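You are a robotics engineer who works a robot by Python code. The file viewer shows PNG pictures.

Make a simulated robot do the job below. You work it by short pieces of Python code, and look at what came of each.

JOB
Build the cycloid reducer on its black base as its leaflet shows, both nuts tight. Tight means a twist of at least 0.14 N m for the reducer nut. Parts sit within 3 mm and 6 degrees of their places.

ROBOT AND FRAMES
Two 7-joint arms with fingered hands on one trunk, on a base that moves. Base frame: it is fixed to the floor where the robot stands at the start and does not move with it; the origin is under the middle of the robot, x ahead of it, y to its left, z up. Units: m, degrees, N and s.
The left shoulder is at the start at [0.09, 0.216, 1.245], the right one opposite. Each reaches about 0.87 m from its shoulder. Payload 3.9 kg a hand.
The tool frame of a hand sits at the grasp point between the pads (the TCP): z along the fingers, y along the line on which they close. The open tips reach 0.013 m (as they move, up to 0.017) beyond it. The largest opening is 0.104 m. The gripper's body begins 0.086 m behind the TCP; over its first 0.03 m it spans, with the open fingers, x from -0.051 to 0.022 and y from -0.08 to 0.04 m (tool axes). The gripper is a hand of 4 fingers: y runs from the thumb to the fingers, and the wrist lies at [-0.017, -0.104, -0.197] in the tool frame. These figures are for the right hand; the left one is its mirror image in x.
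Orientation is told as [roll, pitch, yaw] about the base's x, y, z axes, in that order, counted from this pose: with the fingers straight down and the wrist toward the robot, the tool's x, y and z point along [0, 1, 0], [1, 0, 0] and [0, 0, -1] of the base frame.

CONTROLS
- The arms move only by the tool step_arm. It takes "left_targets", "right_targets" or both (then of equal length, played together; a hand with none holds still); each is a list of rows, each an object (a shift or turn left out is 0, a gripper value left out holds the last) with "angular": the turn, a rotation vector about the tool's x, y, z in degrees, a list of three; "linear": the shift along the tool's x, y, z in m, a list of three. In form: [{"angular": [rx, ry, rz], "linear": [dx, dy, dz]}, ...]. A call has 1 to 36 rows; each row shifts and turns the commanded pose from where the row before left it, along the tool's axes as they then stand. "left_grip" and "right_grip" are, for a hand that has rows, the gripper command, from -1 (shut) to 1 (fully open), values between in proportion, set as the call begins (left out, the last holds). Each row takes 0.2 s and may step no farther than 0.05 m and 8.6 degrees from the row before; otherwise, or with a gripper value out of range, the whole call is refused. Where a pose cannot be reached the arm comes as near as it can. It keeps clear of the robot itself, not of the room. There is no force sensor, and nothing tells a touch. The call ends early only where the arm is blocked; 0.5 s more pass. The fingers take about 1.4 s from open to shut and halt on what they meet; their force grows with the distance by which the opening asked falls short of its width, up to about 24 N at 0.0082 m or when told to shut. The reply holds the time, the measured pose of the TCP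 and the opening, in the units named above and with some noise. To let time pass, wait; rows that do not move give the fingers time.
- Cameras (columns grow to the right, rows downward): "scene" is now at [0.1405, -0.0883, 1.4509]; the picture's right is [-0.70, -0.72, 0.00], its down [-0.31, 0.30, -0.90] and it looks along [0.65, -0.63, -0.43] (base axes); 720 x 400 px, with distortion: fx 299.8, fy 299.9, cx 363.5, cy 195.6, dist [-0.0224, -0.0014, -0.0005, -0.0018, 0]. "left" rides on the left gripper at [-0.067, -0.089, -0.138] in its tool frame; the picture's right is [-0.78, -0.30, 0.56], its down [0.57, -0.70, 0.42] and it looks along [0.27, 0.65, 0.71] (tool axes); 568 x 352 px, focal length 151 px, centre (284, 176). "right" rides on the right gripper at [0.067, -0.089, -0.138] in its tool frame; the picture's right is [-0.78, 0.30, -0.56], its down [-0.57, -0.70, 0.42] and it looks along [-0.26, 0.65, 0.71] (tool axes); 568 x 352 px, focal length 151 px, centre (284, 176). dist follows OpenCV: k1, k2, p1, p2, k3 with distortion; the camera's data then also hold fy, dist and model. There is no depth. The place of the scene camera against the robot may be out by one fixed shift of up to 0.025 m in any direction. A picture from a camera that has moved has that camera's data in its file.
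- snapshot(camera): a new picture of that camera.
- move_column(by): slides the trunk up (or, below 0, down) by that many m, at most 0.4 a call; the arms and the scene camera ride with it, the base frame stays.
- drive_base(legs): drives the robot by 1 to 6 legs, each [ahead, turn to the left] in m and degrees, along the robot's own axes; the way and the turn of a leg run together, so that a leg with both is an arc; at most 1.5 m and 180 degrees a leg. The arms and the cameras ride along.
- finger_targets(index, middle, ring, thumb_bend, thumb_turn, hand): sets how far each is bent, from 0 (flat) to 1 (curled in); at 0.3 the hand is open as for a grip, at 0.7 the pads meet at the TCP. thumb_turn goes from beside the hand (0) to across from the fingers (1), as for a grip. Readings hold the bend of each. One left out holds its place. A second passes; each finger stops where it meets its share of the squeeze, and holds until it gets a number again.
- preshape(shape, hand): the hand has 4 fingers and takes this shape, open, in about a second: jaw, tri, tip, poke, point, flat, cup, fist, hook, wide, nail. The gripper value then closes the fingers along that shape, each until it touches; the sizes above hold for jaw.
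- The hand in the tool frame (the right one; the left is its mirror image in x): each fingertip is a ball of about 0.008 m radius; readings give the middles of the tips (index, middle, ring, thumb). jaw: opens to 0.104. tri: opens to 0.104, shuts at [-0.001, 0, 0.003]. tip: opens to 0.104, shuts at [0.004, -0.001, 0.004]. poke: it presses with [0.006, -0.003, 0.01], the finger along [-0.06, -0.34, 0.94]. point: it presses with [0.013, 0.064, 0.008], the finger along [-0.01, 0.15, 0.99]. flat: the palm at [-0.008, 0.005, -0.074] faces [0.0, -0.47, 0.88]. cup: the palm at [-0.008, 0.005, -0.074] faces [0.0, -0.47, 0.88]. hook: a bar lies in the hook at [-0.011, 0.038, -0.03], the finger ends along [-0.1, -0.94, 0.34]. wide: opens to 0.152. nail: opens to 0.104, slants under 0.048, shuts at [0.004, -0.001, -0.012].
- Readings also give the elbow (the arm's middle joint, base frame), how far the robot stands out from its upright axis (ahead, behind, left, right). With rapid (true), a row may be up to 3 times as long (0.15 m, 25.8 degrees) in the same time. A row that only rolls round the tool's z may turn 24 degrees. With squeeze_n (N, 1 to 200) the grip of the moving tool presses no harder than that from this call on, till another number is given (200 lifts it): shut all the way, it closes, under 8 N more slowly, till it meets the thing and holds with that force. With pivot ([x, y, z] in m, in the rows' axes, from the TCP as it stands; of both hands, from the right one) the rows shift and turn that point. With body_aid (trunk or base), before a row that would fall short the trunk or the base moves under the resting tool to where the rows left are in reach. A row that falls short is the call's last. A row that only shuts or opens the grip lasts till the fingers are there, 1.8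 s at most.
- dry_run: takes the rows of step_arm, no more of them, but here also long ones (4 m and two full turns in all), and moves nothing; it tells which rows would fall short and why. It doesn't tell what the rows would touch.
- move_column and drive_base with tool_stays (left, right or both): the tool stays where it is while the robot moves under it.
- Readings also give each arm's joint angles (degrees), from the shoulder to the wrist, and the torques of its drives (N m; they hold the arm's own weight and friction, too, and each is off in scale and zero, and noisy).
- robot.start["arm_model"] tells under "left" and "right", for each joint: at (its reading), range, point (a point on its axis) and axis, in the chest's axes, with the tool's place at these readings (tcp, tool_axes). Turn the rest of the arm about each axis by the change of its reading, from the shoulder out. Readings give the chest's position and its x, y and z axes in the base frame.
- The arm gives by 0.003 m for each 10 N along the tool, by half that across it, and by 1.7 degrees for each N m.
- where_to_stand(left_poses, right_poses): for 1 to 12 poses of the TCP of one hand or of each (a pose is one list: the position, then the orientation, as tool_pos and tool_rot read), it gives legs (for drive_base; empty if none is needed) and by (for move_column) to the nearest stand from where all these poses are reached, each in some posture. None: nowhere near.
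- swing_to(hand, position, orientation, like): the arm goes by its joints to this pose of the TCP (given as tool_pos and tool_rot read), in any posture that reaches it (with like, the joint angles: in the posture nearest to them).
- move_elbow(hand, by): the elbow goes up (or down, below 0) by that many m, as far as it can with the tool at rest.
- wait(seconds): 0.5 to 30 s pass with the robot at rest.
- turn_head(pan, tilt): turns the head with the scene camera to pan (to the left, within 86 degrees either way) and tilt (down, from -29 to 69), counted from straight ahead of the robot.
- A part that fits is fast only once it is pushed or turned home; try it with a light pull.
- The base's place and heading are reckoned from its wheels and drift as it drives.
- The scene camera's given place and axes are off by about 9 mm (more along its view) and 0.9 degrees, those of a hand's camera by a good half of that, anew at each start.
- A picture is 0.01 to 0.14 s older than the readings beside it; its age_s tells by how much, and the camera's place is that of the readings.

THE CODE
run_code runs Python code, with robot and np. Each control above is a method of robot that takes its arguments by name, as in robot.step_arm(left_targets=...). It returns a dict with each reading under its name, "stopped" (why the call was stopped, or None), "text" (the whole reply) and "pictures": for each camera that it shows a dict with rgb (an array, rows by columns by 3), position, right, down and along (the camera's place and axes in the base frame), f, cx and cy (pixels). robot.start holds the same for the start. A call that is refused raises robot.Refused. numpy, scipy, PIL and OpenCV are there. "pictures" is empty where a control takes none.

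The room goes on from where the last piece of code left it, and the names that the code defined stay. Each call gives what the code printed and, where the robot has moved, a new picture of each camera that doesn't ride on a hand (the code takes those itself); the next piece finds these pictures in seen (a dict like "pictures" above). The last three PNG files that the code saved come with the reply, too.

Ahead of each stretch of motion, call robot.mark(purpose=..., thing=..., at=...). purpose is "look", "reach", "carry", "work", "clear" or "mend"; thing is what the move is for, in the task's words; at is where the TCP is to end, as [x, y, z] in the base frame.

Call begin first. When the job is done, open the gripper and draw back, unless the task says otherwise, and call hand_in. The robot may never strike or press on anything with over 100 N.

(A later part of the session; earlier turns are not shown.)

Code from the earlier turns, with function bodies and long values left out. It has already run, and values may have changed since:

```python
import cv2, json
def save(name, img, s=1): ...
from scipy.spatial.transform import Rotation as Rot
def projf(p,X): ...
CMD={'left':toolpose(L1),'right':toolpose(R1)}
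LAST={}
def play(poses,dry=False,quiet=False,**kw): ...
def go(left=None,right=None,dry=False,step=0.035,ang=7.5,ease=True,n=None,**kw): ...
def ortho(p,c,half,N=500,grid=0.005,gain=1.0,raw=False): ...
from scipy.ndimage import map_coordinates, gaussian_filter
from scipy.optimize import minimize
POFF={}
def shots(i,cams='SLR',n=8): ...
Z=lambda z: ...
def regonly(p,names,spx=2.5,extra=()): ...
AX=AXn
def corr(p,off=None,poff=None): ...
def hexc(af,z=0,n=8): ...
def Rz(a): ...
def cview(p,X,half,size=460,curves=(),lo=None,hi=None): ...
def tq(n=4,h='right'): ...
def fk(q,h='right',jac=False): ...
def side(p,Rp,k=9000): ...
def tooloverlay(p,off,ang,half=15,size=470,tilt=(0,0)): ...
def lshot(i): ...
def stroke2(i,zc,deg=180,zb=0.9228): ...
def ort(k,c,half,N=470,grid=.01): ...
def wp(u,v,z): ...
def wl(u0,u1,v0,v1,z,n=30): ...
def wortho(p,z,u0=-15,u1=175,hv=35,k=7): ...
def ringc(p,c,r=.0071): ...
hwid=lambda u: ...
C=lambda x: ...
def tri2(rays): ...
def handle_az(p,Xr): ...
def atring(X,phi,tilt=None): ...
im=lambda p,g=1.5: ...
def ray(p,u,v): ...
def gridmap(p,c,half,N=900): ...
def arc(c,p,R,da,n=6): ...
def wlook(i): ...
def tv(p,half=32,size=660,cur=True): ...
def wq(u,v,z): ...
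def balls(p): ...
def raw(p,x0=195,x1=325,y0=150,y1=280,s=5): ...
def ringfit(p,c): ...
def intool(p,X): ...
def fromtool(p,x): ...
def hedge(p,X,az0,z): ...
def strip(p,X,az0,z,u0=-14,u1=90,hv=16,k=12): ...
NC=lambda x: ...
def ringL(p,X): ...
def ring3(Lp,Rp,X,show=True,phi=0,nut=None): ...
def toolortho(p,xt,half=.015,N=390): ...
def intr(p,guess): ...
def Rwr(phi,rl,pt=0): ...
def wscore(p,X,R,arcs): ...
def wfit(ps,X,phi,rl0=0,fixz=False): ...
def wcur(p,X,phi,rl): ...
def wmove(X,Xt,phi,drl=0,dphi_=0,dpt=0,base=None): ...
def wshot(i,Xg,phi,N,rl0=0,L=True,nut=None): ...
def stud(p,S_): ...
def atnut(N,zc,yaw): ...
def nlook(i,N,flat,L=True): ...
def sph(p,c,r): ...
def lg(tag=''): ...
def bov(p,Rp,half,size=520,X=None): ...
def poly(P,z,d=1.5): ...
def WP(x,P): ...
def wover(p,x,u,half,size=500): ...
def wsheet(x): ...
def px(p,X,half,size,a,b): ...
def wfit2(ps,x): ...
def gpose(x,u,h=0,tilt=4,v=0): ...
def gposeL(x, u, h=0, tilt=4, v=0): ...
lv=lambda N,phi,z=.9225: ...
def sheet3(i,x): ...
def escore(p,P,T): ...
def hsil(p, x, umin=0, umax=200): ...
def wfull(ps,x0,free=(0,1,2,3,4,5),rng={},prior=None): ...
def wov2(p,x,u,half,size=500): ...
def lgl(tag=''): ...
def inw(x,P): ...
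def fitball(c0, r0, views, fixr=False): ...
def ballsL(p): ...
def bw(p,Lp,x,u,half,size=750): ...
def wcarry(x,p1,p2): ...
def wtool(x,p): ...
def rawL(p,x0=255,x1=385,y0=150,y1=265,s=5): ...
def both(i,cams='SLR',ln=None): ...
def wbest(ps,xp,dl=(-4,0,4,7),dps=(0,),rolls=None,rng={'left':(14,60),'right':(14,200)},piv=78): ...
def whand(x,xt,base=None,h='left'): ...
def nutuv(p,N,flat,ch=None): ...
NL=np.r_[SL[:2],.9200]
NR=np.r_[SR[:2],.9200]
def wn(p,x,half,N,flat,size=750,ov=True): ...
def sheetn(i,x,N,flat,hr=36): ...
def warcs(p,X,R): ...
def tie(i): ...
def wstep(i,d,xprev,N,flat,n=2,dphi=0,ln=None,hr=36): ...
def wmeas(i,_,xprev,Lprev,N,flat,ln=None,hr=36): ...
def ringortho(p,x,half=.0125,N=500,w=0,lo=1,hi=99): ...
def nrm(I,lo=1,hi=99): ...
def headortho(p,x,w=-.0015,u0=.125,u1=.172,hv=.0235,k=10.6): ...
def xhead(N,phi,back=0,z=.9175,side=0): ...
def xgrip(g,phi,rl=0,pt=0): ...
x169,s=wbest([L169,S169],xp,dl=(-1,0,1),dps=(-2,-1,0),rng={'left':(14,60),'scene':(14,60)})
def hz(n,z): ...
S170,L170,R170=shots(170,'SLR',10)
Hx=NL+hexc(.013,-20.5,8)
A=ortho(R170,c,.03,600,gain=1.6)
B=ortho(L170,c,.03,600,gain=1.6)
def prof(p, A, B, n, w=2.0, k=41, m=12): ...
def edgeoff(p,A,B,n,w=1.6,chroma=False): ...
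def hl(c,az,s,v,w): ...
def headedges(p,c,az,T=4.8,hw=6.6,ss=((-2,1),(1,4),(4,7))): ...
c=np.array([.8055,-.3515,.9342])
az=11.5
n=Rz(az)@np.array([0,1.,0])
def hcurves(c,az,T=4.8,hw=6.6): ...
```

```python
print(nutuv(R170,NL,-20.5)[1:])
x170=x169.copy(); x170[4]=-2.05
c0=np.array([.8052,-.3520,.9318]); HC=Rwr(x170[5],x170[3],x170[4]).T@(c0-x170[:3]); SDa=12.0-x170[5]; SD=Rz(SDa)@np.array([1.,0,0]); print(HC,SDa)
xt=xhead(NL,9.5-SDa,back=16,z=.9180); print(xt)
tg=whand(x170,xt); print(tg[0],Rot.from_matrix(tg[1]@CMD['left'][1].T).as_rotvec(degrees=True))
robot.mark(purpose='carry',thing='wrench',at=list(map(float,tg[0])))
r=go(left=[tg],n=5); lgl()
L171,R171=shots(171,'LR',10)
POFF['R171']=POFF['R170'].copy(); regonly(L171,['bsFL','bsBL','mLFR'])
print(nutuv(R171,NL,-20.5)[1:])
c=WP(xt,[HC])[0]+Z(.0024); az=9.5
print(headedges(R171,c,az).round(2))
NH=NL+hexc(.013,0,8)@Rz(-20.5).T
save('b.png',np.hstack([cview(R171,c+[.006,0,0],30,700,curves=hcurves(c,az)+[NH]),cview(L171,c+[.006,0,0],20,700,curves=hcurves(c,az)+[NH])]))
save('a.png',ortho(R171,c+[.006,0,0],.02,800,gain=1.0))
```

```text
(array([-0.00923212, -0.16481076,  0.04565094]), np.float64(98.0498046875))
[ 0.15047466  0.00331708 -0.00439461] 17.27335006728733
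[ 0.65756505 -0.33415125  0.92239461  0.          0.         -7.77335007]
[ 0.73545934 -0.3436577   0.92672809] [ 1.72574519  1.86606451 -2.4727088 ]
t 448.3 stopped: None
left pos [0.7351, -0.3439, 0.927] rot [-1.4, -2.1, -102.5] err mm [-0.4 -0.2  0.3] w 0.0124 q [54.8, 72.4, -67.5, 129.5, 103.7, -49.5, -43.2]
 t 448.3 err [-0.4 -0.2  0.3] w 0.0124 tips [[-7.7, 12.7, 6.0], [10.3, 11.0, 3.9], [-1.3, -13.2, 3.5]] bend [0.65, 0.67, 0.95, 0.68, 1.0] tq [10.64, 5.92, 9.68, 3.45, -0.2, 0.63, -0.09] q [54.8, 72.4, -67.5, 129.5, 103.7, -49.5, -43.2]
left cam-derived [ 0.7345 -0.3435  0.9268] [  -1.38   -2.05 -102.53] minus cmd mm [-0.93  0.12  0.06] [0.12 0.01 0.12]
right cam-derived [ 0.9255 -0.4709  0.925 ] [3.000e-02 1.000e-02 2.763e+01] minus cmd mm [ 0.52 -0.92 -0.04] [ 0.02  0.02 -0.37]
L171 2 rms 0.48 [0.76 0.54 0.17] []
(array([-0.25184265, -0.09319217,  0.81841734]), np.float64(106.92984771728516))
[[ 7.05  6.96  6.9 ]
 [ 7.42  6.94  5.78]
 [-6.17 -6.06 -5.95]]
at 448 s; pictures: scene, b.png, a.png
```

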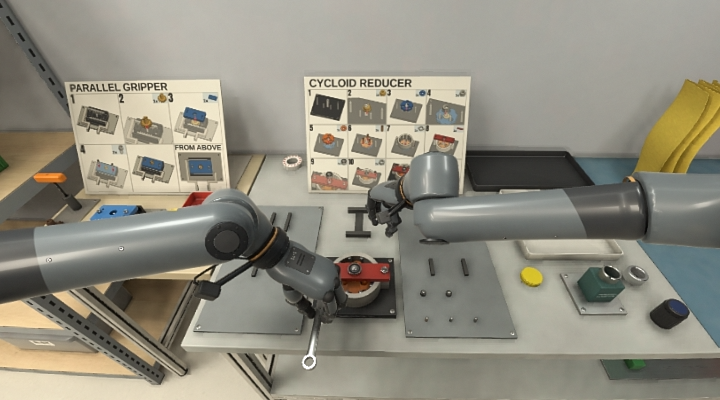

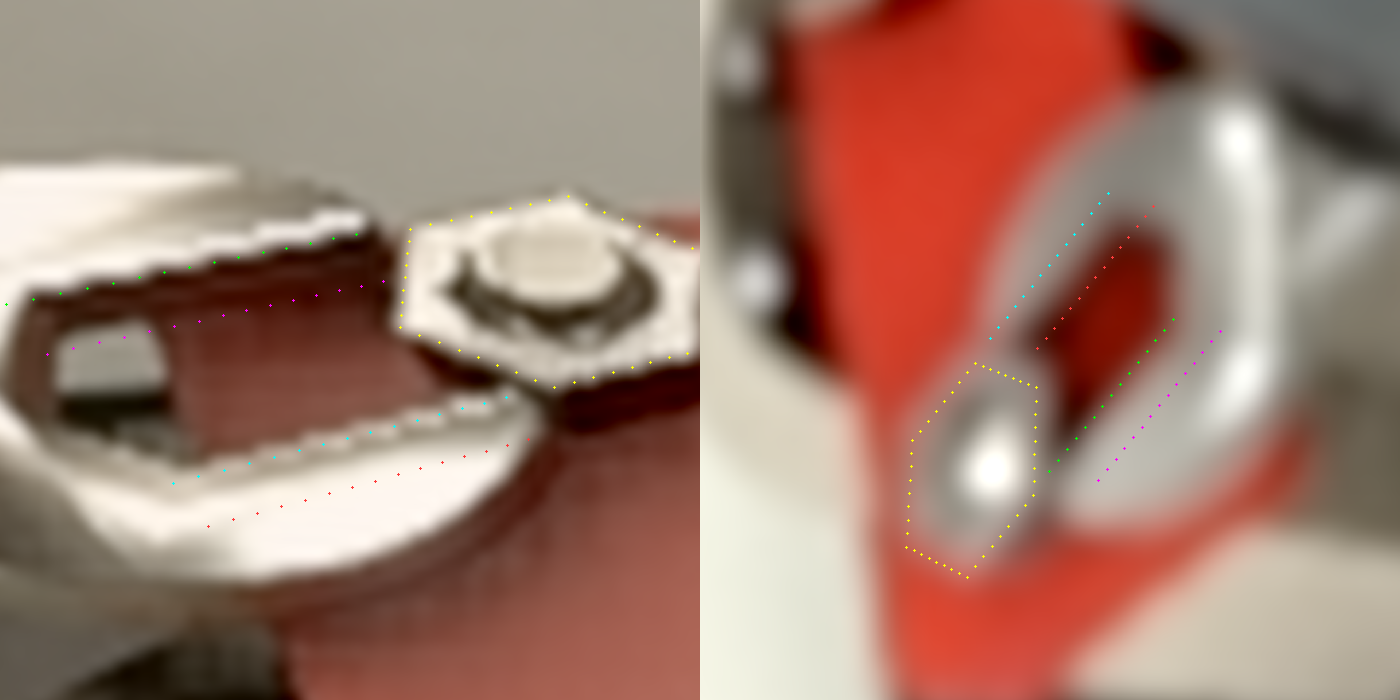

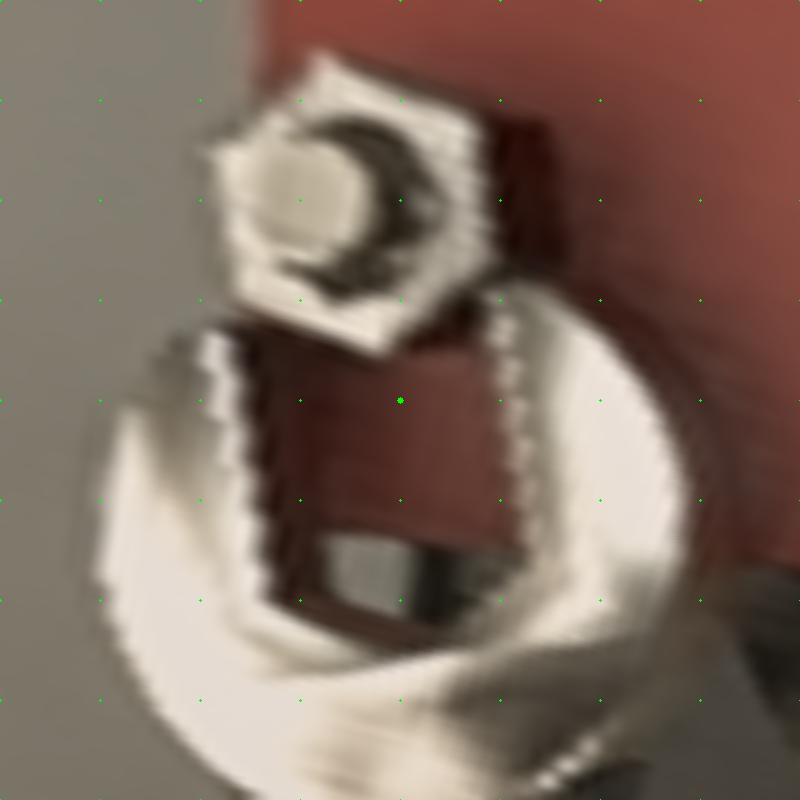

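```python
n=Rz(az)@np.array([0,1.,0])
for v,w in ((6.6,0),(-6.6,-4.8)):
    print('L',[round(v+edgeoff(L171,hl(c,az,a,v,w),hl(c,az,b,v,w),n,3.0,True),2) for a,b in ((-2,0),(0,3),(3,6))])
# bar edges for local registration
baz=np.degrees(np.arctan2(*(NL-NR)[1::-1]))-90; print(baz)
B0=np.r_[AX[:2],.9135]; ex=Rz(baz)@np.array([1.,0,0]); ey=Rz(baz)@np.array([0,1.,0])
for p in (R171,L171,L170):
    print(p['name'],'far side',[round(17+edgeoff(p,hl(B0,baz,17,a,0),hl(B0,baz,17,b,0),ex,3,True),2) for a,b in ((20,30),(30,40),(52,60))],
     'end',[round(66.5+edgeoff(p,hl(B0,baz,a,66.5,w),hl(B0,baz,b,66.5,w),ey,3,True),2) for a,b,w in (((10,13,0),) if p is R171 else ((-12,-5,-.0*9),(-5,5,0),(-12,0,-9.5),(0,10,-9.5)))])
cc=np.array([.815,-.349,.9135])
save('a.png',np.hstack([ortho(R171,cc,.03,600,gain=1.6),ortho(L171,cc,.03,600,gain=1.6)]))
print(wcarry(x170,L170,L171),xt)
```

```text
L [np.float64(6.98), np.float64(6.82), np.float64(6.56)]
L [np.float64(-6.6), np.float64(-6.83), np.float64(-6.85)]
-4.157675085357269
R171 far side [np.float64(17.39), np.float64(17.0), np.float64(17.06)] end [np.float64(67.4)]
L171 far side [np.float64(17.57), np.float64(17.43), np.float64(17.38)] end [np.float64(65.84), np.float64(64.25), np.float64(66.39), np.float64(66.13)]
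L170 far side [np.float64(19.06), np.float64(18.18), np.float64(17.65)] end [np.float64(68.71), np.float64(68.82), np.float64(65.86), np.float64(65.99)]
[ 0.65816807 -0.33432416  0.92114189 -0.09918813  0.06813842 -7.63472381] [ 0.65756505 -0.33415125  0.92239461  0.          0.         -7.77335007]
at 448 s; pictures: a.png
```

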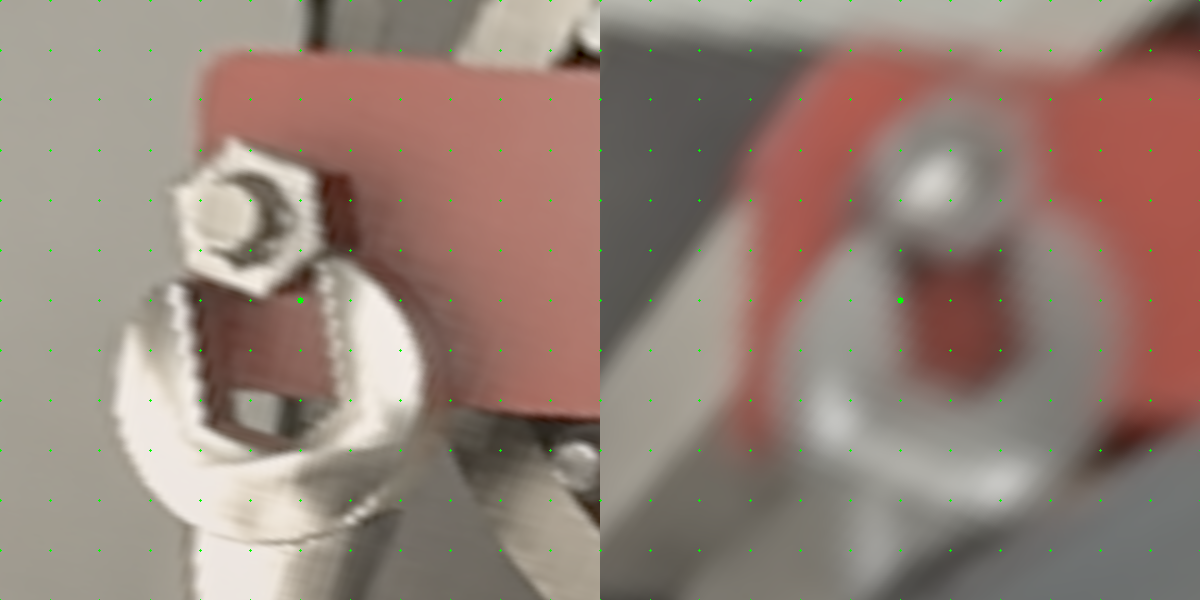

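```python
def crop(p,u,v,h,s=12):
    t=(np.arange(2*h*s)+.5)/s-h; U,V=np.meshgrid(u+t,v+t); I=cv2.remap(p['f32'],U.astype(np.float32),V.astype(np.float32),cv2.INTER_CUBIC); I=(255*(np.clip(I,0,255)/255)**(1/1.3)).astype(np.uint8)
    for i in range(0,2*h*s,5*s):
        for j in range(0,2*h*s,5*s): cv2.circle(I,(i,j),1,(0,255,0),-1)
    return I
ur=projf(corr(L170),x170[:3])[0]; uh=projf(corr(L170),c0)[0]; print(ur,uh)
save('a.png',np.vstack([np.hstack([crop(p,*ur,20) for p in (L170,L171)]),np.hstack([crop(p,*uh,20) for p in (L170,L171)])]))
```

```text
[339.21267106 161.87254284] [245.87408245 237.72833905]
at 448 s; pictures: a.png
```

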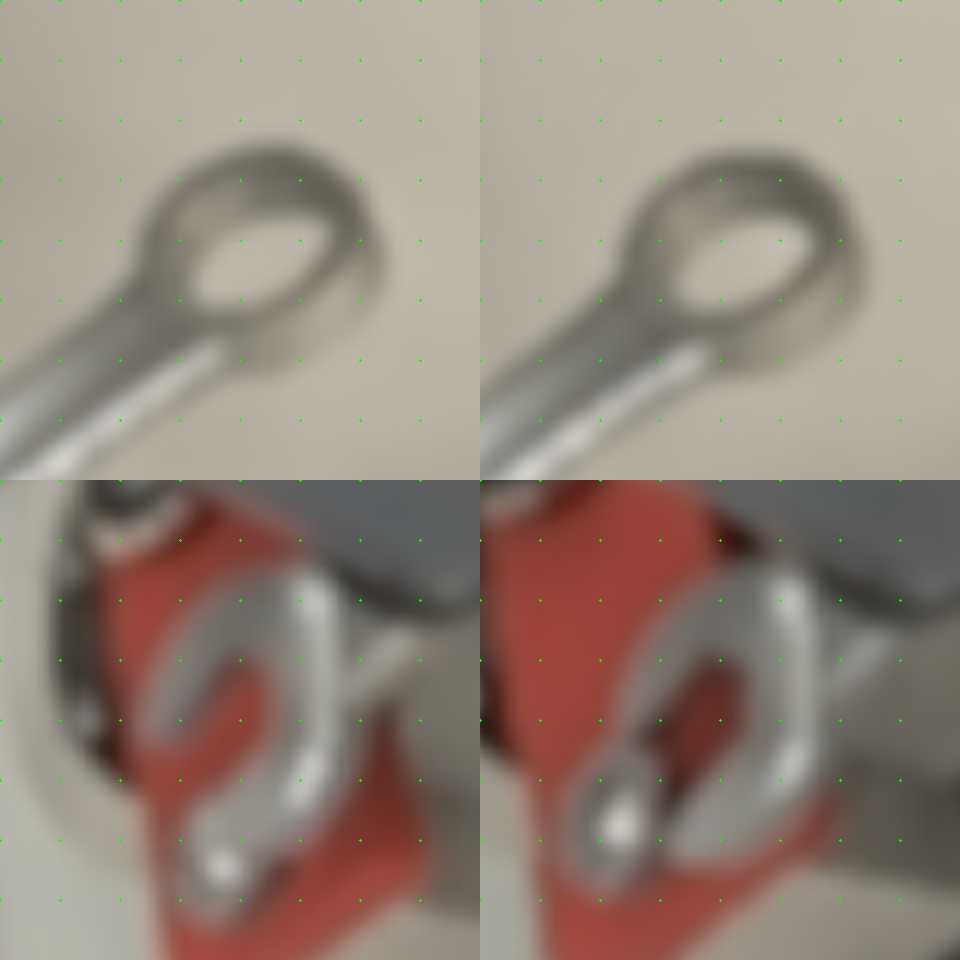

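```python
base171=CMD['left']; az=9.5
def sl(base,az,s,v,z=0): return (base[0]+Rz(az)@np.array([s,v,z])/1000,base[1])
robot.mark(purpose='work',thing='left nut',at=list(map(float,sl(base171,az,16,-.45)[0])))
r=play({'left':[sl(base171,az,s,v) for s,v in ((.8,-.6),(1.6,-.8),(2.3,-.3),(3.0,-.7),(3.7,-.3),(4.5,-.45))]}); lgl()
L172,R172=shots(172,'LR',10)
POFF['R172']=POFF['R170'].copy(); POFF['L172']=POFF['L171'].copy()
print(nutuv(R172,NL,-20.5)[1:])
c=hl(NL,az,-11.5,0,.4)
print(headedges(R172,c,az,ss=((-3,-1),(-1,1),(1,3))).round(2))
def lv(*ps): return np.vstack([np.hstack([crop(p,*ur,15,10) for p in ps]),np.hstack([crop(p,*uh,15,10) for p in ps])])
save('b.png',np.hstack([cview(R172,c+[.006,0,0],30,600,curves=hcurves(c,az)+[NH]),lv(L171,L172)]))
save('a.png',ortho(R172,c+[.006,0,0],.02,800,gain=1.0))
```

```text
t 449.9 stopped: None
left pos [0.7403, -0.3441, 0.9263] rot [-1.4, -2.1, -102.4] err mm [ 0.3 -0.7 -0.4] w 0.0124 q [54.9, 72.0, -67.3, 128.4, 104.2, -50.0, -44.0]
 t 449.9 err [ 0.3 -0.7 -0.4] w 0.0124 tips [[-7.7, 12.7, 6.0], [10.3, 11.0, 3.9], [-1.3, -13.2, 3.5]] bend [0.65, 0.67, 0.95, 0.68, 1.0] tq [9.84, 5.43, 9.63, 2.67, -0.15, 0.67, -0.11] q [54.9, 72.0, -67.3, 128.4, 104.2, -50.0, -44.0]
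left cam-derived [ 0.7404 -0.3416  0.9266] [  -1.39   -2.05 -102.46] minus cmd mm [ 0.47  1.79 -0.16] [0.13 0.02 0.18]
right cam-derived [ 0.9255 -0.4709  0.925 ] [ 0.03  0.   27.63] minus cmd mm [ 0.52 -0.91 -0.04] [ 0.03  0.02 -0.37]
(array([-0.20117848,  0.06776513, -1.72340339]), np.float64(102.67877197265625))
[[ 6.01  6.17  6.03]
 [ 7.69  5.99  6.06]
 [-6.89 -6.88 -6.93]]
at 450 s; pictures: scene, b.png, a.png
```

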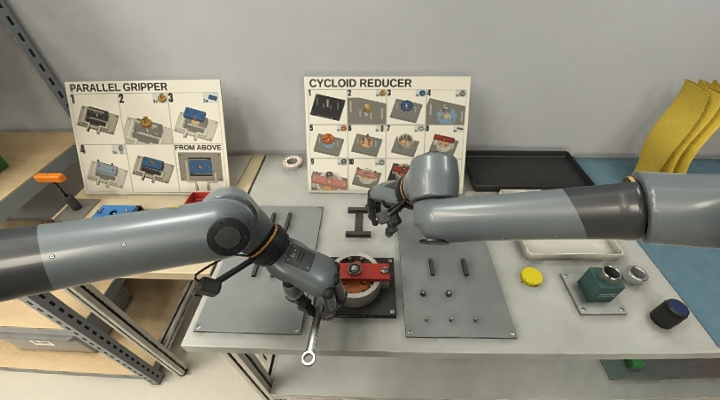

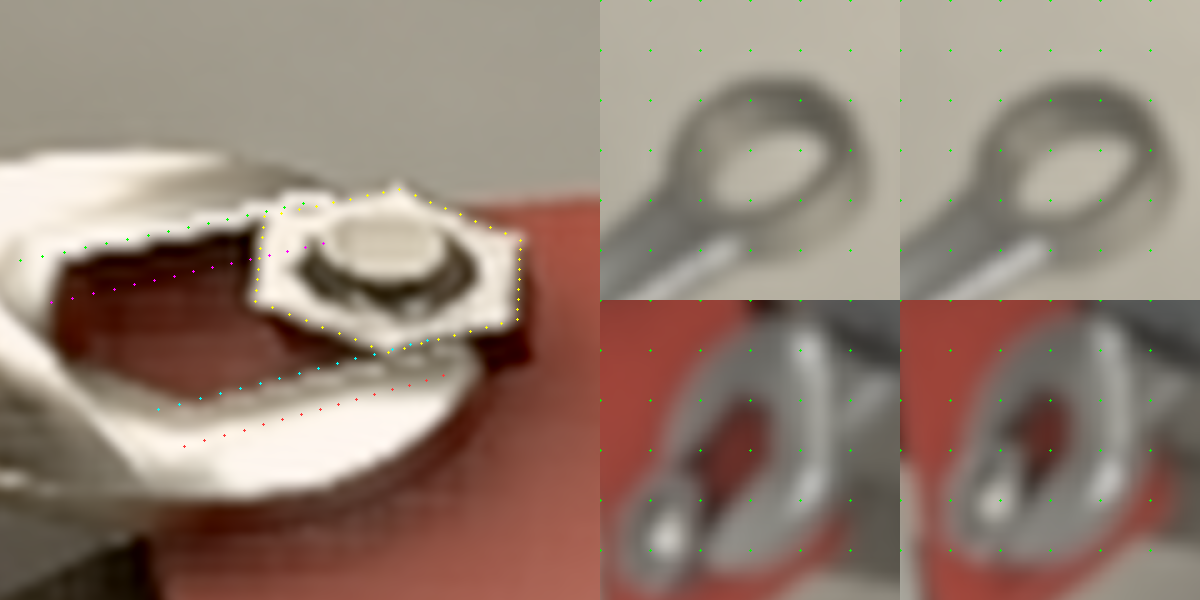

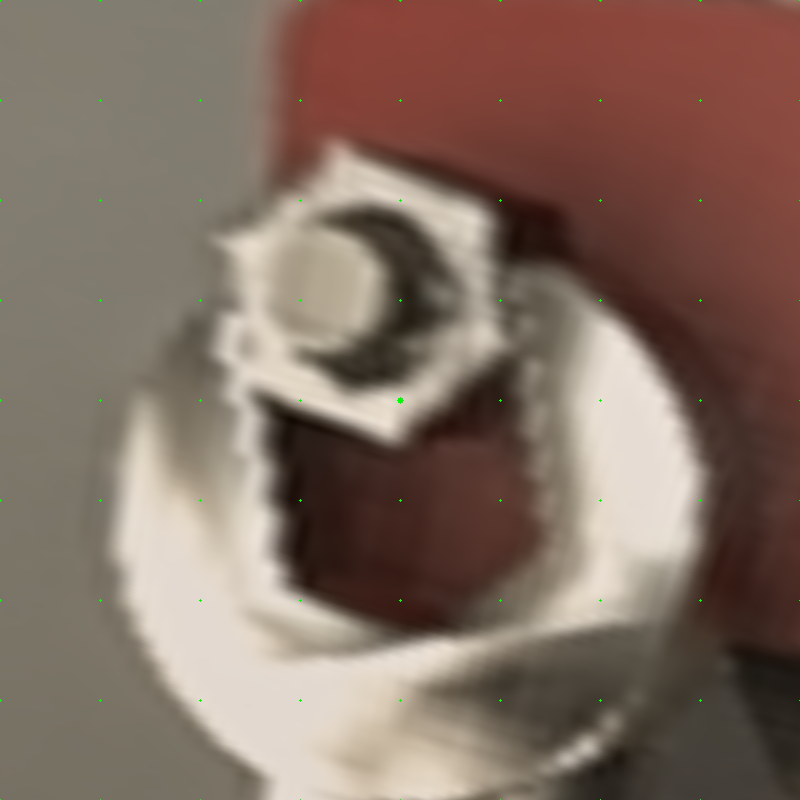

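```python
r=play({'left':[sl(base171,az,s,v) for s,v in ((6,-.4),(8.2,-.4),(10.5,-.4),(12.8,-.4),(14.6,-.4),(15.5,-.4))]}); lgl()
L173,R173=shots(173,'LR',10)
POFF['R173']=POFF['R170'].copy(); POFF['L173']=POFF['L171'].copy()
print(nutuv(R173,NL,-20.5)[1:])
c=hl(NL,az,0,0,.4)
save('b.png',np.hstack([cview(R173,c,30,600,curves=hcurves(c,az)+[NH]),lv(L171,L173)]))
save('a.png',ortho(R173,c,.02,800,gain=1.0))
```

```text
t 451.3 stopped: None
left pos [0.75, -0.3417, 0.9259] rot [-1.5, -2.1, -102.4] err mm [-0.8 -0.2 -0.8] w 0.0124 q [55.1, 71.2, -66.8, 126.4, 105.4, -50.9, -45.3]
 t 451.3 err [-0.8 -0.2 -0.8] w 0.0124 tips [[-7.7, 12.7, 6.0], [10.3, 11.0, 3.9], [-1.3, -13.2, 3.5]] bend [0.65, 0.67, 0.95, 0.68, 1.0] tq [10.85, 5.59, 9.44, 1.64, -0.45, 0.82, -0.24] q [55.1, 71.2, -66.8, 126.4, 105.4, -50.9, -45.3]
left cam-derived [ 0.7493 -0.341   0.9265] [  -1.4    -2.2  -102.48] minus cmd mm [-1.5   0.45 -0.21] [-0.02  0.06  0.17]
right cam-derived [ 0.9254 -0.4709  0.925 ] [3.000e-02 1.000e-02 2.763e+01] minus cmd mm [ 0.42 -0.92 -0.04] [ 0.02  0.02 -0.37]
(array([-0.22753883,  0.11310587, -1.24873582]), np.float64(99.64094543457031))
at 451 s; pictures: scene, b.png, a.png
```

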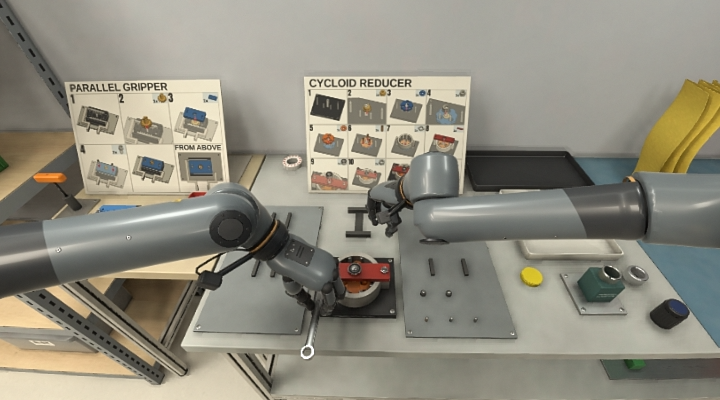

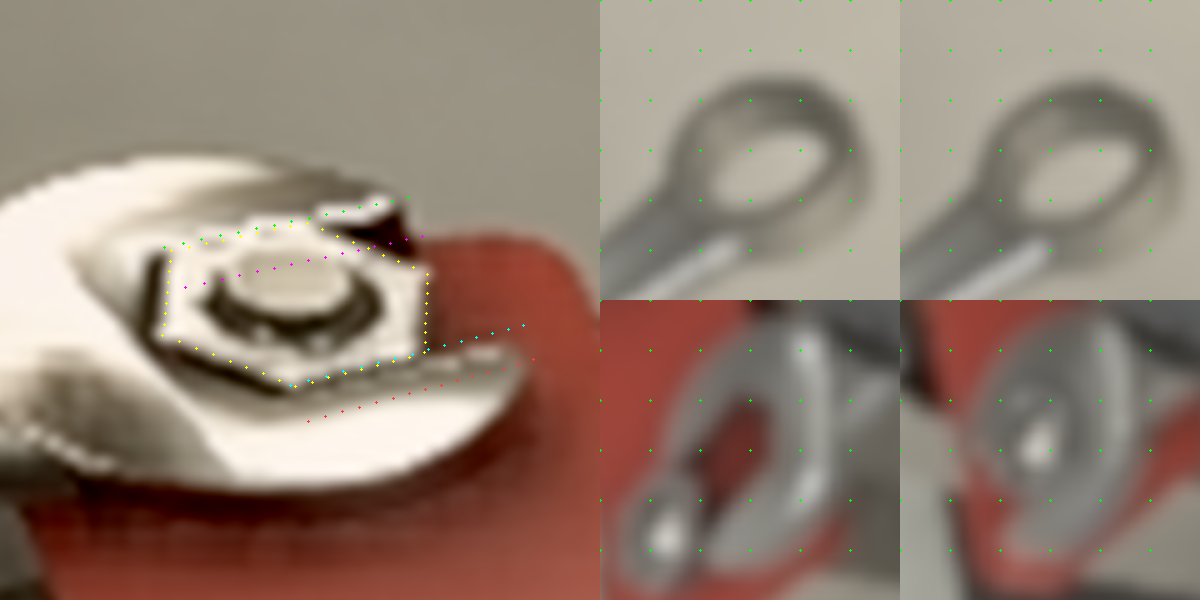

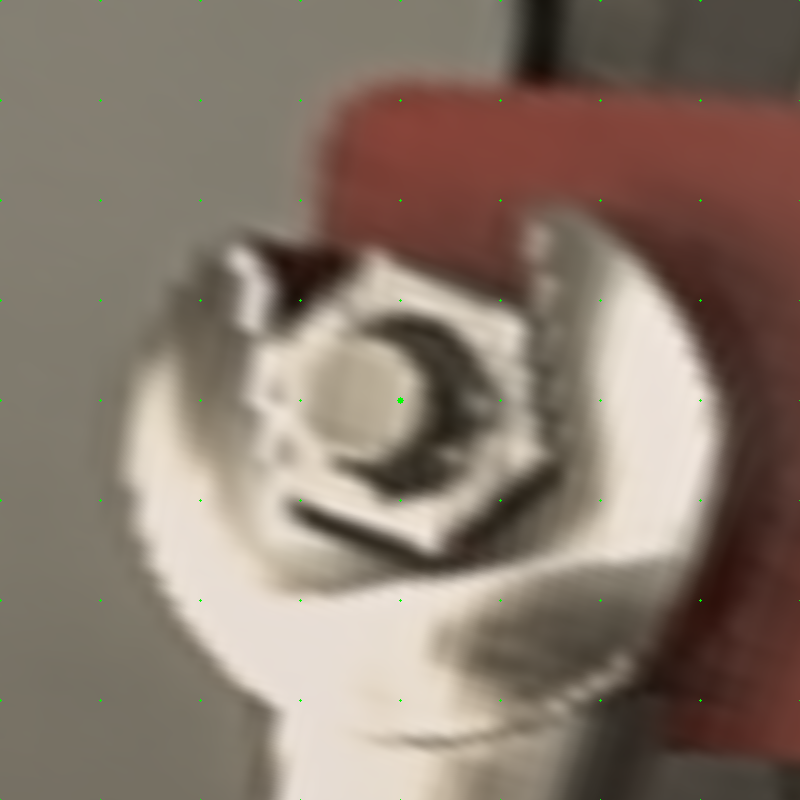

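```python
print(L173['sd'])
r=robot.snapshot(camera='left'); print([k for k in r.keys()]); print(r['text'][:600])
q=LAST['left_joint angles']; pos,Rt,J,P=fk(q,'left',jac=True)
t=Rz(-7.8)@np.array([0,1.,0]); print('tau per N', (J[:3].T@t).round(3), 'per Nm z', J[5].round(2), 'per N along',(J[:3].T@Rz(-7.8)@[1,0,0]).round(3),'per N up',J[2].round(3))
```

```text
(array([1.11022302e-16, 2.77555756e-17, 2.22044605e-16]), np.float32(3.7300537))
['stopped', 'text', 'taken', 'pictures']
taken
tau per N [-0.074  0.453 -0.094 -0.27  -0.103 -0.155 -0.01 ] per Nm z [-0.3   0.78  0.08 -0.96  0.16  0.47  0.78] per N along [ 0.278  0.139  0.295 -0.353 -0.178  0.146 -0.036] per N up [ 0.33  -0.001  0.354  0.091  0.026  0.065  0.012]
at 451 s; pictures: none, as the robot has not moved
```

```python
base173=sl(base171,az,16,-.4); TURN=0
def turn(N,base,a0,a1,n):
    return play({'left':[arc(N,base[0],base[1],-a,1)[0] for a in np.linspace(a0,a1,n+1)[1:]]},quiet=True)
def look(i,N,a,flat,Lref=L173):
    L,R=shots(i,'LR',10); POFF[R['name']]=POFF[RREF].copy(); POFF[L['name']]=np.zeros(6)
    best=max((nutuv(R,N,flat+d)+(d,) for d in (0,a/2,a)),key=lambda o:o[2]); fl=flat+best[3]+best[1][2]; print('nut flats',round(fl,1),best[1].round(2),round(best[2]))
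    c=N+Z(.0004); save('b.png',np.hstack([ortho(R,c,.02,600,gain=1.0),lv(Lref,L)])); return L,R,fl
RREF='R170'
r=turn(NL,base173,0,6,4); lgl()
_=look(174,NL,6,-20.5-6)
```

```text
t 452.3 err [-1.3 -1.6  1.2] w 0.0125 tips [[-8.4, 15.3, 5.0], [10.9, 11.7, 4.8], [-3.0, -12.7, 4.1]] bend [0.64, 0.67, 0.95, 0.68, 1.0] tq [11.23, 6.87, 10.07, 0.55, -0.5, 0.47, -0.3] q [55.2, 69.8, -65.4, 123.4, 109.9, -55.8, -53.4]
left cam-derived [ 0.7499 -0.3352  0.9269] [  -1.51   -2.27 -108.56] minus cmd mm [-2.57 -1.27  0.16] [-0.04  0.19  0.08]
right cam-derived [ 0.9252 -0.4714  0.9251] [ 4.000e-02 -2.000e-02  2.761e+01] minus cmd mm [ 0.25 -1.39  0.08] [ 0.04  0.01 -0.39]
nut flats -23.0 [-0.14  0.08  3.53] 100
at 452 s; pictures: scene, b.png
```

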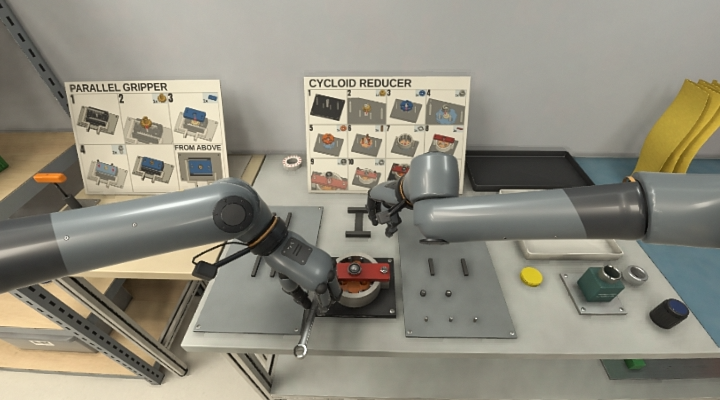

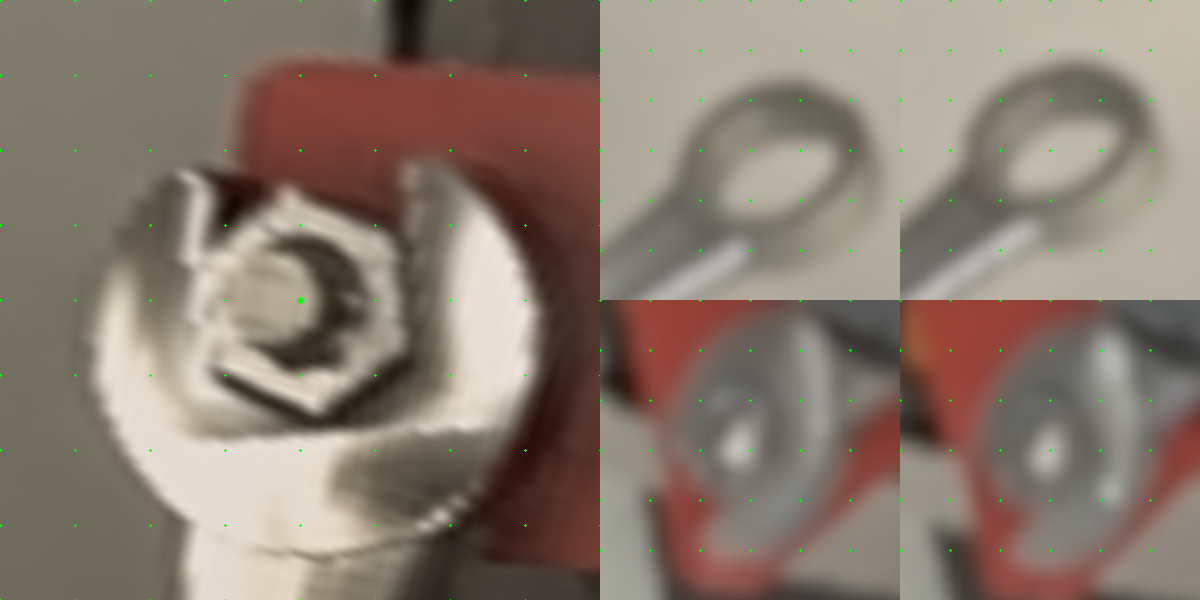

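```python
def shiftL(p0,p1,uv,h=13):
    g=lambda p:cv2.GaussianBlur(p['f32'].mean(2).astype(np.float32),(0,0),.6); A,B=g(p0),g(p1)
    t=np.arange(-h,h+1.); U,V=np.meshgrid(uv[0]+t,uv[1]+t); a=map_coordinates(A,[V,U],order=3); a=(a-a.mean())/a.std()
    def f(d): b=map_coordinates(B,[V+d[1],U+d[0]],order=1); return -(a*(b-b.mean())/b.std()).mean()
    d=min(((i,j) for i in range(-12,13) for j in range(-12,13)),key=f); s=minimize(f,np.array(d,float)+.1,method='Nelder-Mead',options={'initial_simplex':np.array(d)+np.array([[0,0],[.5,0],[0,.5]])}); return s.x,-s.fun
q=corr(L171); Xr=xt[:3]-Z(.004); Jr=np.array([projf(q,Xr+Rz(-7.8)@e*.001)[0]-projf(q,Xr)[0] for e in np.eye(3)]); print(Jr.round(2))
for p in (L171,L172,L173,L174):
    d,s=shiftL(L170,p,ur+[1,1]); print(p['name'],d.round(2),round(s,3),'u,v mm',np.linalg.solve(Jr[:2].T,d).round(2))
def nutang(p,N,flat,faces):
    out=[]
    for f in faces:
        a=flat+f; n=Rz(a)@np.array([1.,0,0]); v=[edgeoff(p,hl(N,a,6.5,u,0),hl(N,a,6.5,u+1.6,0),n,1.2) for u in (-2.6,-.8,1.0)]; out.append((round(a-np.degrees((v[2]-v[0])/3.6)-f,1),round(np.mean(v),2)))
    return out
for p in (R171,R172,R173,R174): print(p['name'],nutang(p,NL,-21.5,(0,60,180,240)))
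save('a.png',np.hstack([ortho(p,NL,.016,480,gain=1.0) for p in (R171,R173,R174)]))
```

```text
[[-0.74  0.56]
 [ 0.53  0.52]
 [-0.26 -0.47]]
L171 [0.3  0.37] 0.984 u,v mm [0.05 0.65]
L172 [0.85 0.8 ] 0.981 u,v mm [-0.03  1.57]
L173 [1.33 0.88] 0.98 u,v mm [-0.32  2.06]
L174 [-0.23 -1.04] 0.974 u,v mm [-0.64 -1.33]
R171 [(np.float64(-21.3), np.float64(-0.47)), (np.float64(-15.8), np.float64(-0.31)), (np.float64(-20.2), np.float64(0.08)), (np.float64(-19.9), np.float64(-0.02))]
R172 [(np.float64(-22.5), np.float64(-0.4)), (np.float64(-16.8), np.float64(-0.31)), (np.float64(-21.0), np.float64(0.02)), (np.float64(-21.8), np.float64(-0.0))]
R173 [(np.float64(-23.0), np.float64(-0.49)), (np.float64(-18.7), np.float64(-0.09)), (np.float64(-20.9), np.float64(0.06)), (np.float64(-21.4), np.float64(0.08))]
R174 [(np.float64(-23.0), np.float64(-0.39)), (np.float64(-17.7), np.float64(-0.08)), (np.float64(-27.2), np.float64(-0.04)), (np.float64(-22.9), np.float64(0.08))]
at 452 s; pictures: a.png
```

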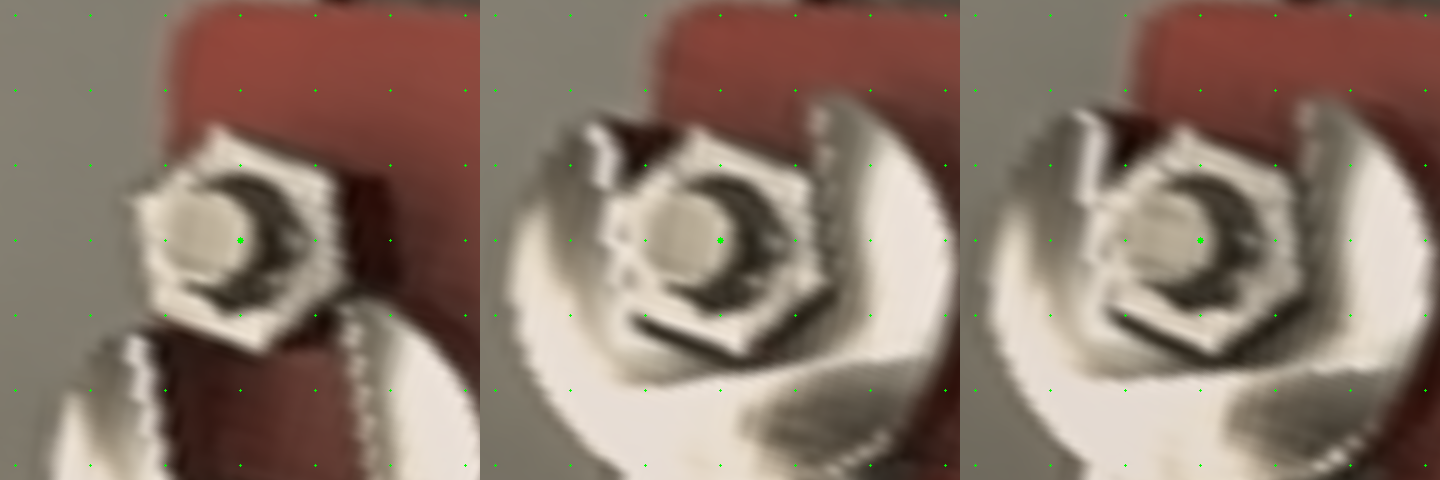

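```python
r=turn(NL,base173,6,9,3); lgl()
L175,R175,fl=look(175,NL,3,-24)
d,s=shiftL(L170,L175,ur+[1,1]); print(d.round(2),round(s,3),'u,v mm',np.linalg.solve(Jr[:2].T,d).round(2))
print(nutang(R175,NL,-23,(0,60,180,240)))
```

```text
t 453.2 err [-0.5 -0.6  1.2] w 0.0124 tips [[-8.4, 15.3, 5.0], [10.9, 11.7, 4.8], [-3.0, -12.7, 4.1]] bend [0.64, 0.67, 0.95, 0.68, 1.0] tq [11.5, 5.63, 10.78, 0.61, -0.66, 0.87, -0.28] q [56.6, 69.6, -66.1, 121.8, 112.7, -57.7, -57.5]
left cam-derived [ 0.7518 -0.3313  0.9267] [  -1.52   -2.49 -111.51] minus cmd mm [-1.5  -1.03 -0.07] [-0.24  0.28  0.13]
right cam-derived [ 0.9251 -0.4712  0.9251] [ 4.000e-02 -1.000e-02  2.762e+01] minus cmd mm [ 0.14 -1.19  0.07] [ 0.04  0.01 -0.38]
nut flats -26.5 [-0.06  0.2  -5.46] 100
[ 0.16 -0.97] 0.96 u,v mm [-0.88 -0.93]
[(np.float64(-26.0), np.float64(-0.36)), (np.float64(-22.4), np.float64(0.05)), (np.float64(-29.8), np.float64(0.03)), (np.float64(-26.6), np.float64(-0.04))]
at 453 s; pictures: scene, b.png
```

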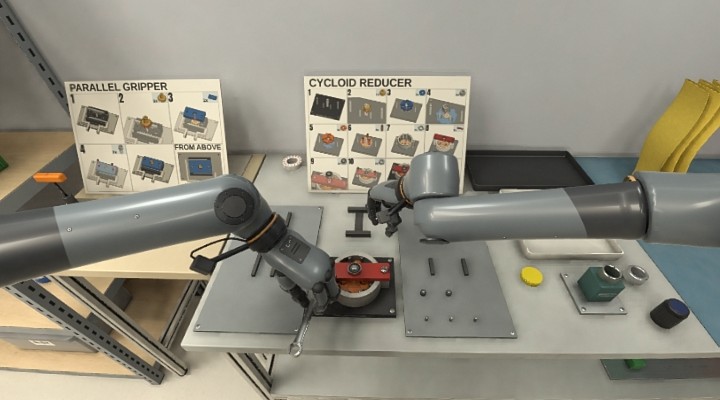

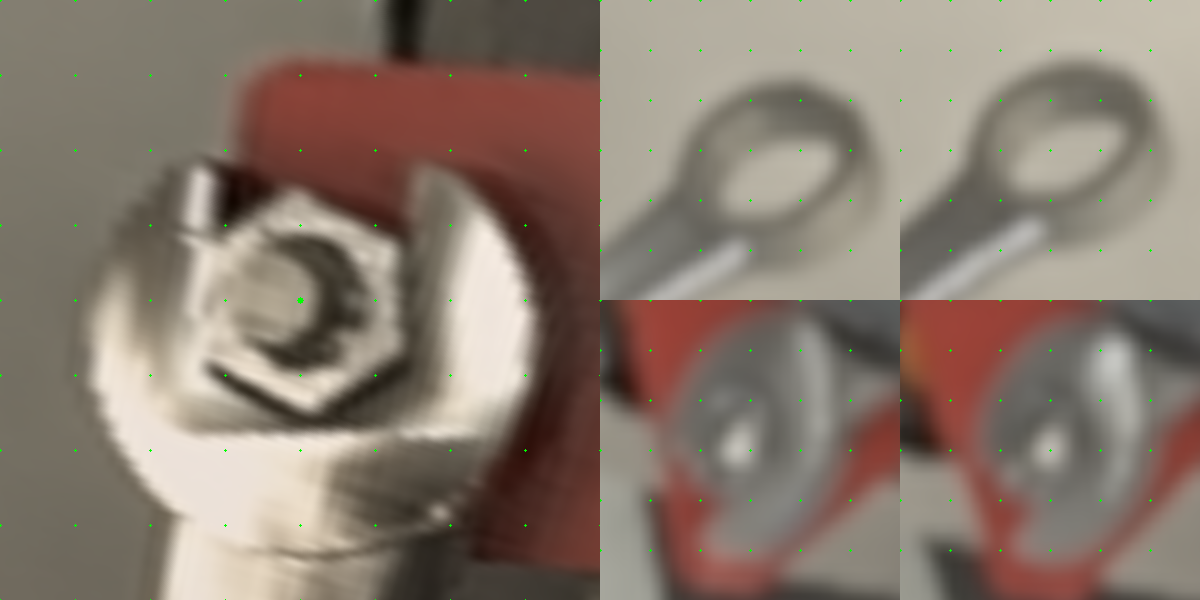

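```python
r=turn(NL,base173,9,18,5); lgl()
L176,R176,fl=look(176,NL,9,-35.5)
d,s=shiftL(L170,L176,ur+[1,1]); print(d.round(2),round(s,3),'u,v mm',np.linalg.solve(Jr[:2].T,d).round(2))
print(nutang(R176,NL,fl,(0,60,180,240)))
def jt():
    pos,Rt,J,P=fk(LAST['left_joint angles'],'left',jac=True); ph=np.degrees(np.arctan2(CMD['left'][1][1,0],CMD['left'][1][0,0]))+4.9
    print('tau/N lat',(J[:3].T@Rz(ph)@[0,1,0]).round(2),'along',(J[:3].T@Rz(ph)@[1,0,0]).round(2),'Mz',J[5].round(2))
jt()
```

```text
t 454.5 err [-0.9 -2.8 -0.4] w 0.0123 tips [[-7.3, 14.8, 5.7], [11.9, 13.4, 4.9], [-2.6, -11.1, 3.6]] bend [0.63, 0.66, 0.95, 0.69, 1.0] tq [12.74, 7.08, 10.66, -0.2, -0.71, 0.56, -0.23] q [57.1, 67.1, -65.0, 117.4, 116.2, -65.2, -67.2]
left cam-derived [ 0.7563 -0.3203  0.9278] [  -1.45   -2.46 -120.73] minus cmd mm [-0.77 -0.65  1.05] [-0.2   0.24 -0.09]
right cam-derived [ 0.9252 -0.4713  0.9251] [ 4.000e-02 -2.000e-02  2.762e+01] minus cmd mm [ 0.17 -1.28  0.09] [ 0.04 -0.   -0.38]
nut flats -35.3 [-0.07 -0.05 -8.77] 100
[-2.14 -2.87] 0.845 u,v mm [-0.61 -4.9 ]
[(np.float64(-33.3), np.float64(-0.28)), (np.float64(-30.6), np.float64(-0.11)), (np.float64(-13.7), np.float64(0.26)), (np.float64(-32.7), np.float64(0.01))]
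tau/N lat [ 0.02  0.47 -0.01 -0.33 -0.18 -0.1  -0.01] along [ 0.29 -0.02  0.3  -0.23 -0.13  0.2  -0.04] Mz [-0.3   0.8   0.11 -0.98  0.12  0.6   0.77]
at 455 s; pictures: scene, b.png
```

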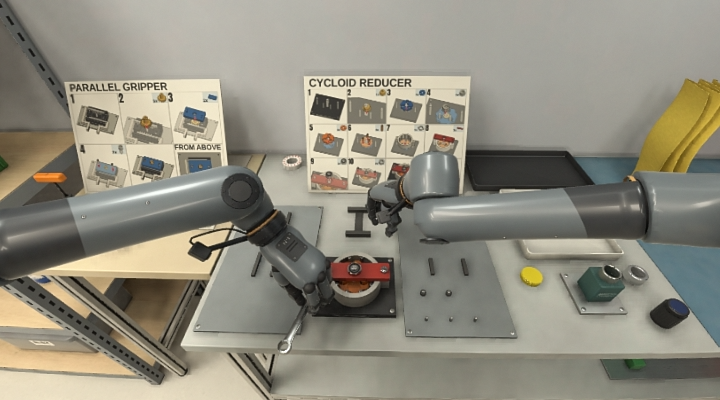

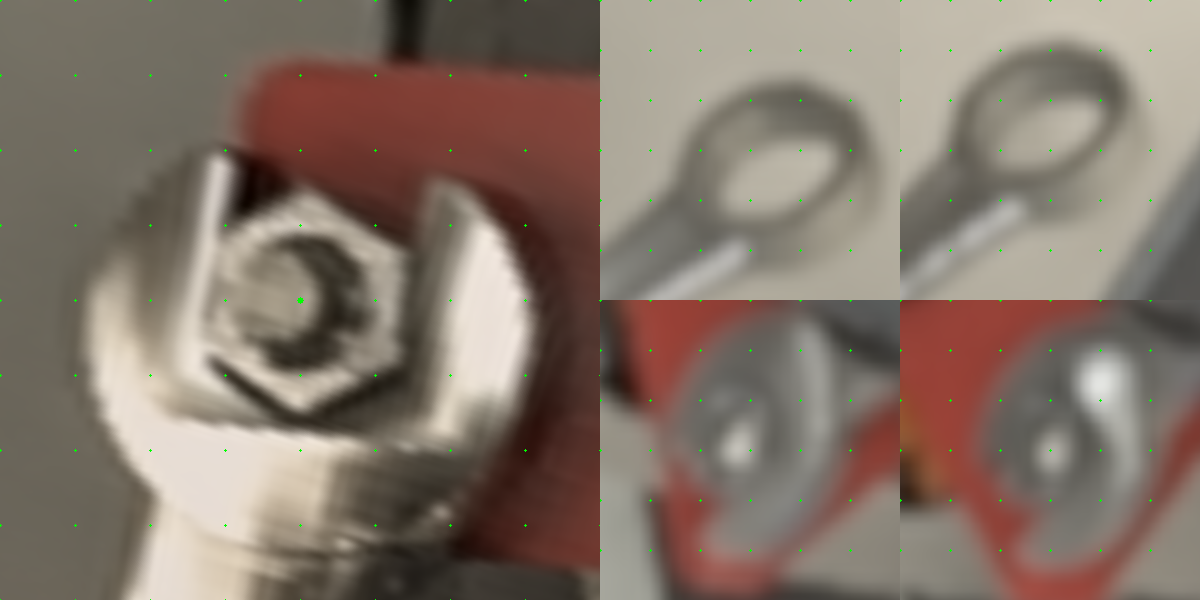

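```python
LOG={170:([54.4,75.1,-67,133.2,101.4,-45.7,-40.1],[10.42,5.81,9.03,2.67,-.2,.95,-.02]),
171:([54.8,72.4,-67.5,129.5,103.7,-49.5,-43.2],[10.64,5.92,9.68,3.45,-.2,.63,-.09]),
172:([54.9,72.0,-67.3,128.4,104.2,-50,-44],[9.84,5.43,9.63,2.67,-.15,.67,-.11]),
173:([55.1,71.2,-66.8,126.4,105.4,-50.9,-45.3],[10.85,5.59,9.44,1.64,-.45,.82,-.24]),
174:([55.2,69.8,-65.4,123.4,109.9,-55.8,-53.4],[11.23,6.87,10.07,.55,-.5,.47,-.3]),
175:([56.6,69.6,-66.1,121.8,112.7,-57.7,-57.5],[11.5,5.63,10.78,.61,-.66,.87,-.28]),
176:([57.1,67.1,-65.0,117.4,116.2,-65.2,-67.2],[12.74,7.08,10.66,-.2,-.71,.56,-.23])}
def grav(q,m=(2.0,2.0,1.3,1.0,1.0)):
    pos,Rt,J,P=fk(q,'left',jac=True); A=J[3:].T
    pts=[((P[1]+P[3])/2,3),(P[3],3),((P[3]+P[5])/2,4),(P[5],5),(P[5]+.5*(pos-P[5]),7)]
    tau=np.zeros(7)
    for (X,k),mm in zip(pts,m):
        for i in range(k): tau[i]+=np.cross(A[i],X-P[i])[2]*mm*9.81
    return tau
for k,(q,t) in LOG.items():
    print(k,grav(q).round(2),(np.array(t)-grav(q)).round(2))
print(fk(LOG[176][0],'left',jac=True)[3].round(3)); print(robot.start['arm_model']['left']['range'])
```

```text
170 [14.65  7.72  9.53  1.72 -0.76  0.41  0.05] [-4.23 -1.91 -0.5   0.95  0.56  0.54 -0.07]
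171 [15.26  7.68  9.69  1.8  -0.69  0.34  0.06] [-4.62 -1.76 -0.01  1.65  0.49  0.29 -0.15]
172 [15.44  7.72  9.78  1.77 -0.68  0.33  0.06] [-5.6  -2.29 -0.15  0.9   0.53  0.34 -0.17]
173 [15.77  7.78  9.92  1.72 -0.66  0.32  0.06] [-4.92 -2.19 -0.48 -0.08  0.21  0.5  -0.3 ]
174 [16.2   7.84 10.05  1.65 -0.57  0.26  0.06] [-4.97 -0.97  0.02 -1.1   0.07  0.21 -0.36]
175 [16.46  7.83 10.11  1.49 -0.53  0.22  0.06] [-4.96 -2.2   0.67 -0.88 -0.13  0.65 -0.34]
176 [17.14  7.85 10.25  1.47 -0.44  0.13  0.06] [-4.4  -0.77  0.41 -1.67 -0.27  0.43 -0.29]
[[ 0.408 -0.257  1.231]
 [ 0.427 -0.191  1.239]
 [ 0.476 -0.12   1.23 ]
 [ 0.615  0.028  1.203]
 [ 0.689 -0.055  1.184]
 [ 0.834 -0.235  1.119]
 [ 0.815 -0.265  1.077]]
[[-66.0, 170.0], [-23.0, 147.0], [-147.0, 147.0], [2.0, 144.0], [-164.0, 164.0], [-115.0, 115.0], [-172.0, 172.0]]
at 455 s; pictures: none, as the robot has not moved
```

```python
def tqavg(n=4):
    T=[LAST['left_joint torques']]
    for i in range(n-1):
        r=robot.wait(seconds=.5); LAST.update(r); T.append(r['left_joint torques'])
    T=np.array(T); q=LAST['left_joint angles']; res=T.mean(0)-grav(q); print('mean',T.mean(0).round(2),'sd',T.std(0,ddof=1).round(2),'res',res.round(2)); return q,T.mean(0)
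r=turn(NL,base173,18,22,3); lgl()
L177,R177,fl=look(177,NL,4,-38.5)
d,s=shiftL(L170,L177,ur+[1,1],11); print(d.round(2),round(s,3),'u,v mm',np.linalg.solve(Jr[:2].T,d).round(2))
print(nutang(R177,NL,fl,(0,60,180,240))); jt()
LOG[177]=tqavg(4); lgl()
```

```text
t 455.4 err [-0.5 -1.8  0.9] w 0.0124 tips [[-7.3, 14.8, 5.7], [11.9, 13.4, 4.9], [-2.6, -11.1, 3.6]] bend [0.63, 0.65, 0.95, 0.7, 1.0] tq [12.55, 6.25, 11.01, 0.72, -0.51, 0.69, -0.32] q [57.6, 66.1, -64.7, 115.8, 116.9, -68.6, -70.9]
left cam-derived [ 0.7586 -0.3152  0.9287] [  -1.37   -2.1  -124.81] minus cmd mm [-0.6  -0.06  1.95] [ 0.07 -0.02 -0.16]
right cam-derived [ 0.9253 -0.4708  0.9251] [ 2.000e-02 -0.000e+00  2.763e+01] minus cmd mm [ 0.26 -0.81  0.08] [ 0.02  0.01 -0.37]
nut flats -39.2 [-0.09  0.21 -0.7 ] 98
[-1.62 -2.87] 0.653 u,v mm [-1.01 -4.47]
[(np.float64(-39.0), np.float64(-0.47)), (np.float64(-31.1), np.float64(-0.17)), (np.float64(-42.8), np.float64(0.04)), (np.float64(-39.0), np.float64(0.04))]
tau/N lat [ 0.04  0.47  0.01 -0.34 -0.19 -0.09 -0.01] along [ 0.29 -0.06  0.3  -0.2  -0.12  0.2  -0.04] Mz [-0.3   0.81  0.11 -0.98  0.11  0.6   0.78]
mean [12.26  6.24 10.98  0.79 -0.49  0.9  -0.24] sd [0.39 0.16 0.08 0.15 0.03 0.14 0.06] res [-5.19 -1.57  0.68 -0.66 -0.07  0.81 -0.29]
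 t 457.0 err [-0.4 -1.5  0.7] w 0.0124 tips [[-7.3, 14.8, 5.7], [11.9, 13.4, 4.9], [-2.6, -11.1, 3.6]] bend [0.63, 0.65, 0.95, 0.69, 1.0] tq [12.32, 6.41, 11.04, 0.7, -0.44, 0.97, -0.22] q [57.6, 66.0, -64.8, 115.7, 116.9, -68.7, -71.0]
at 457 s; pictures: scene, b.png
```

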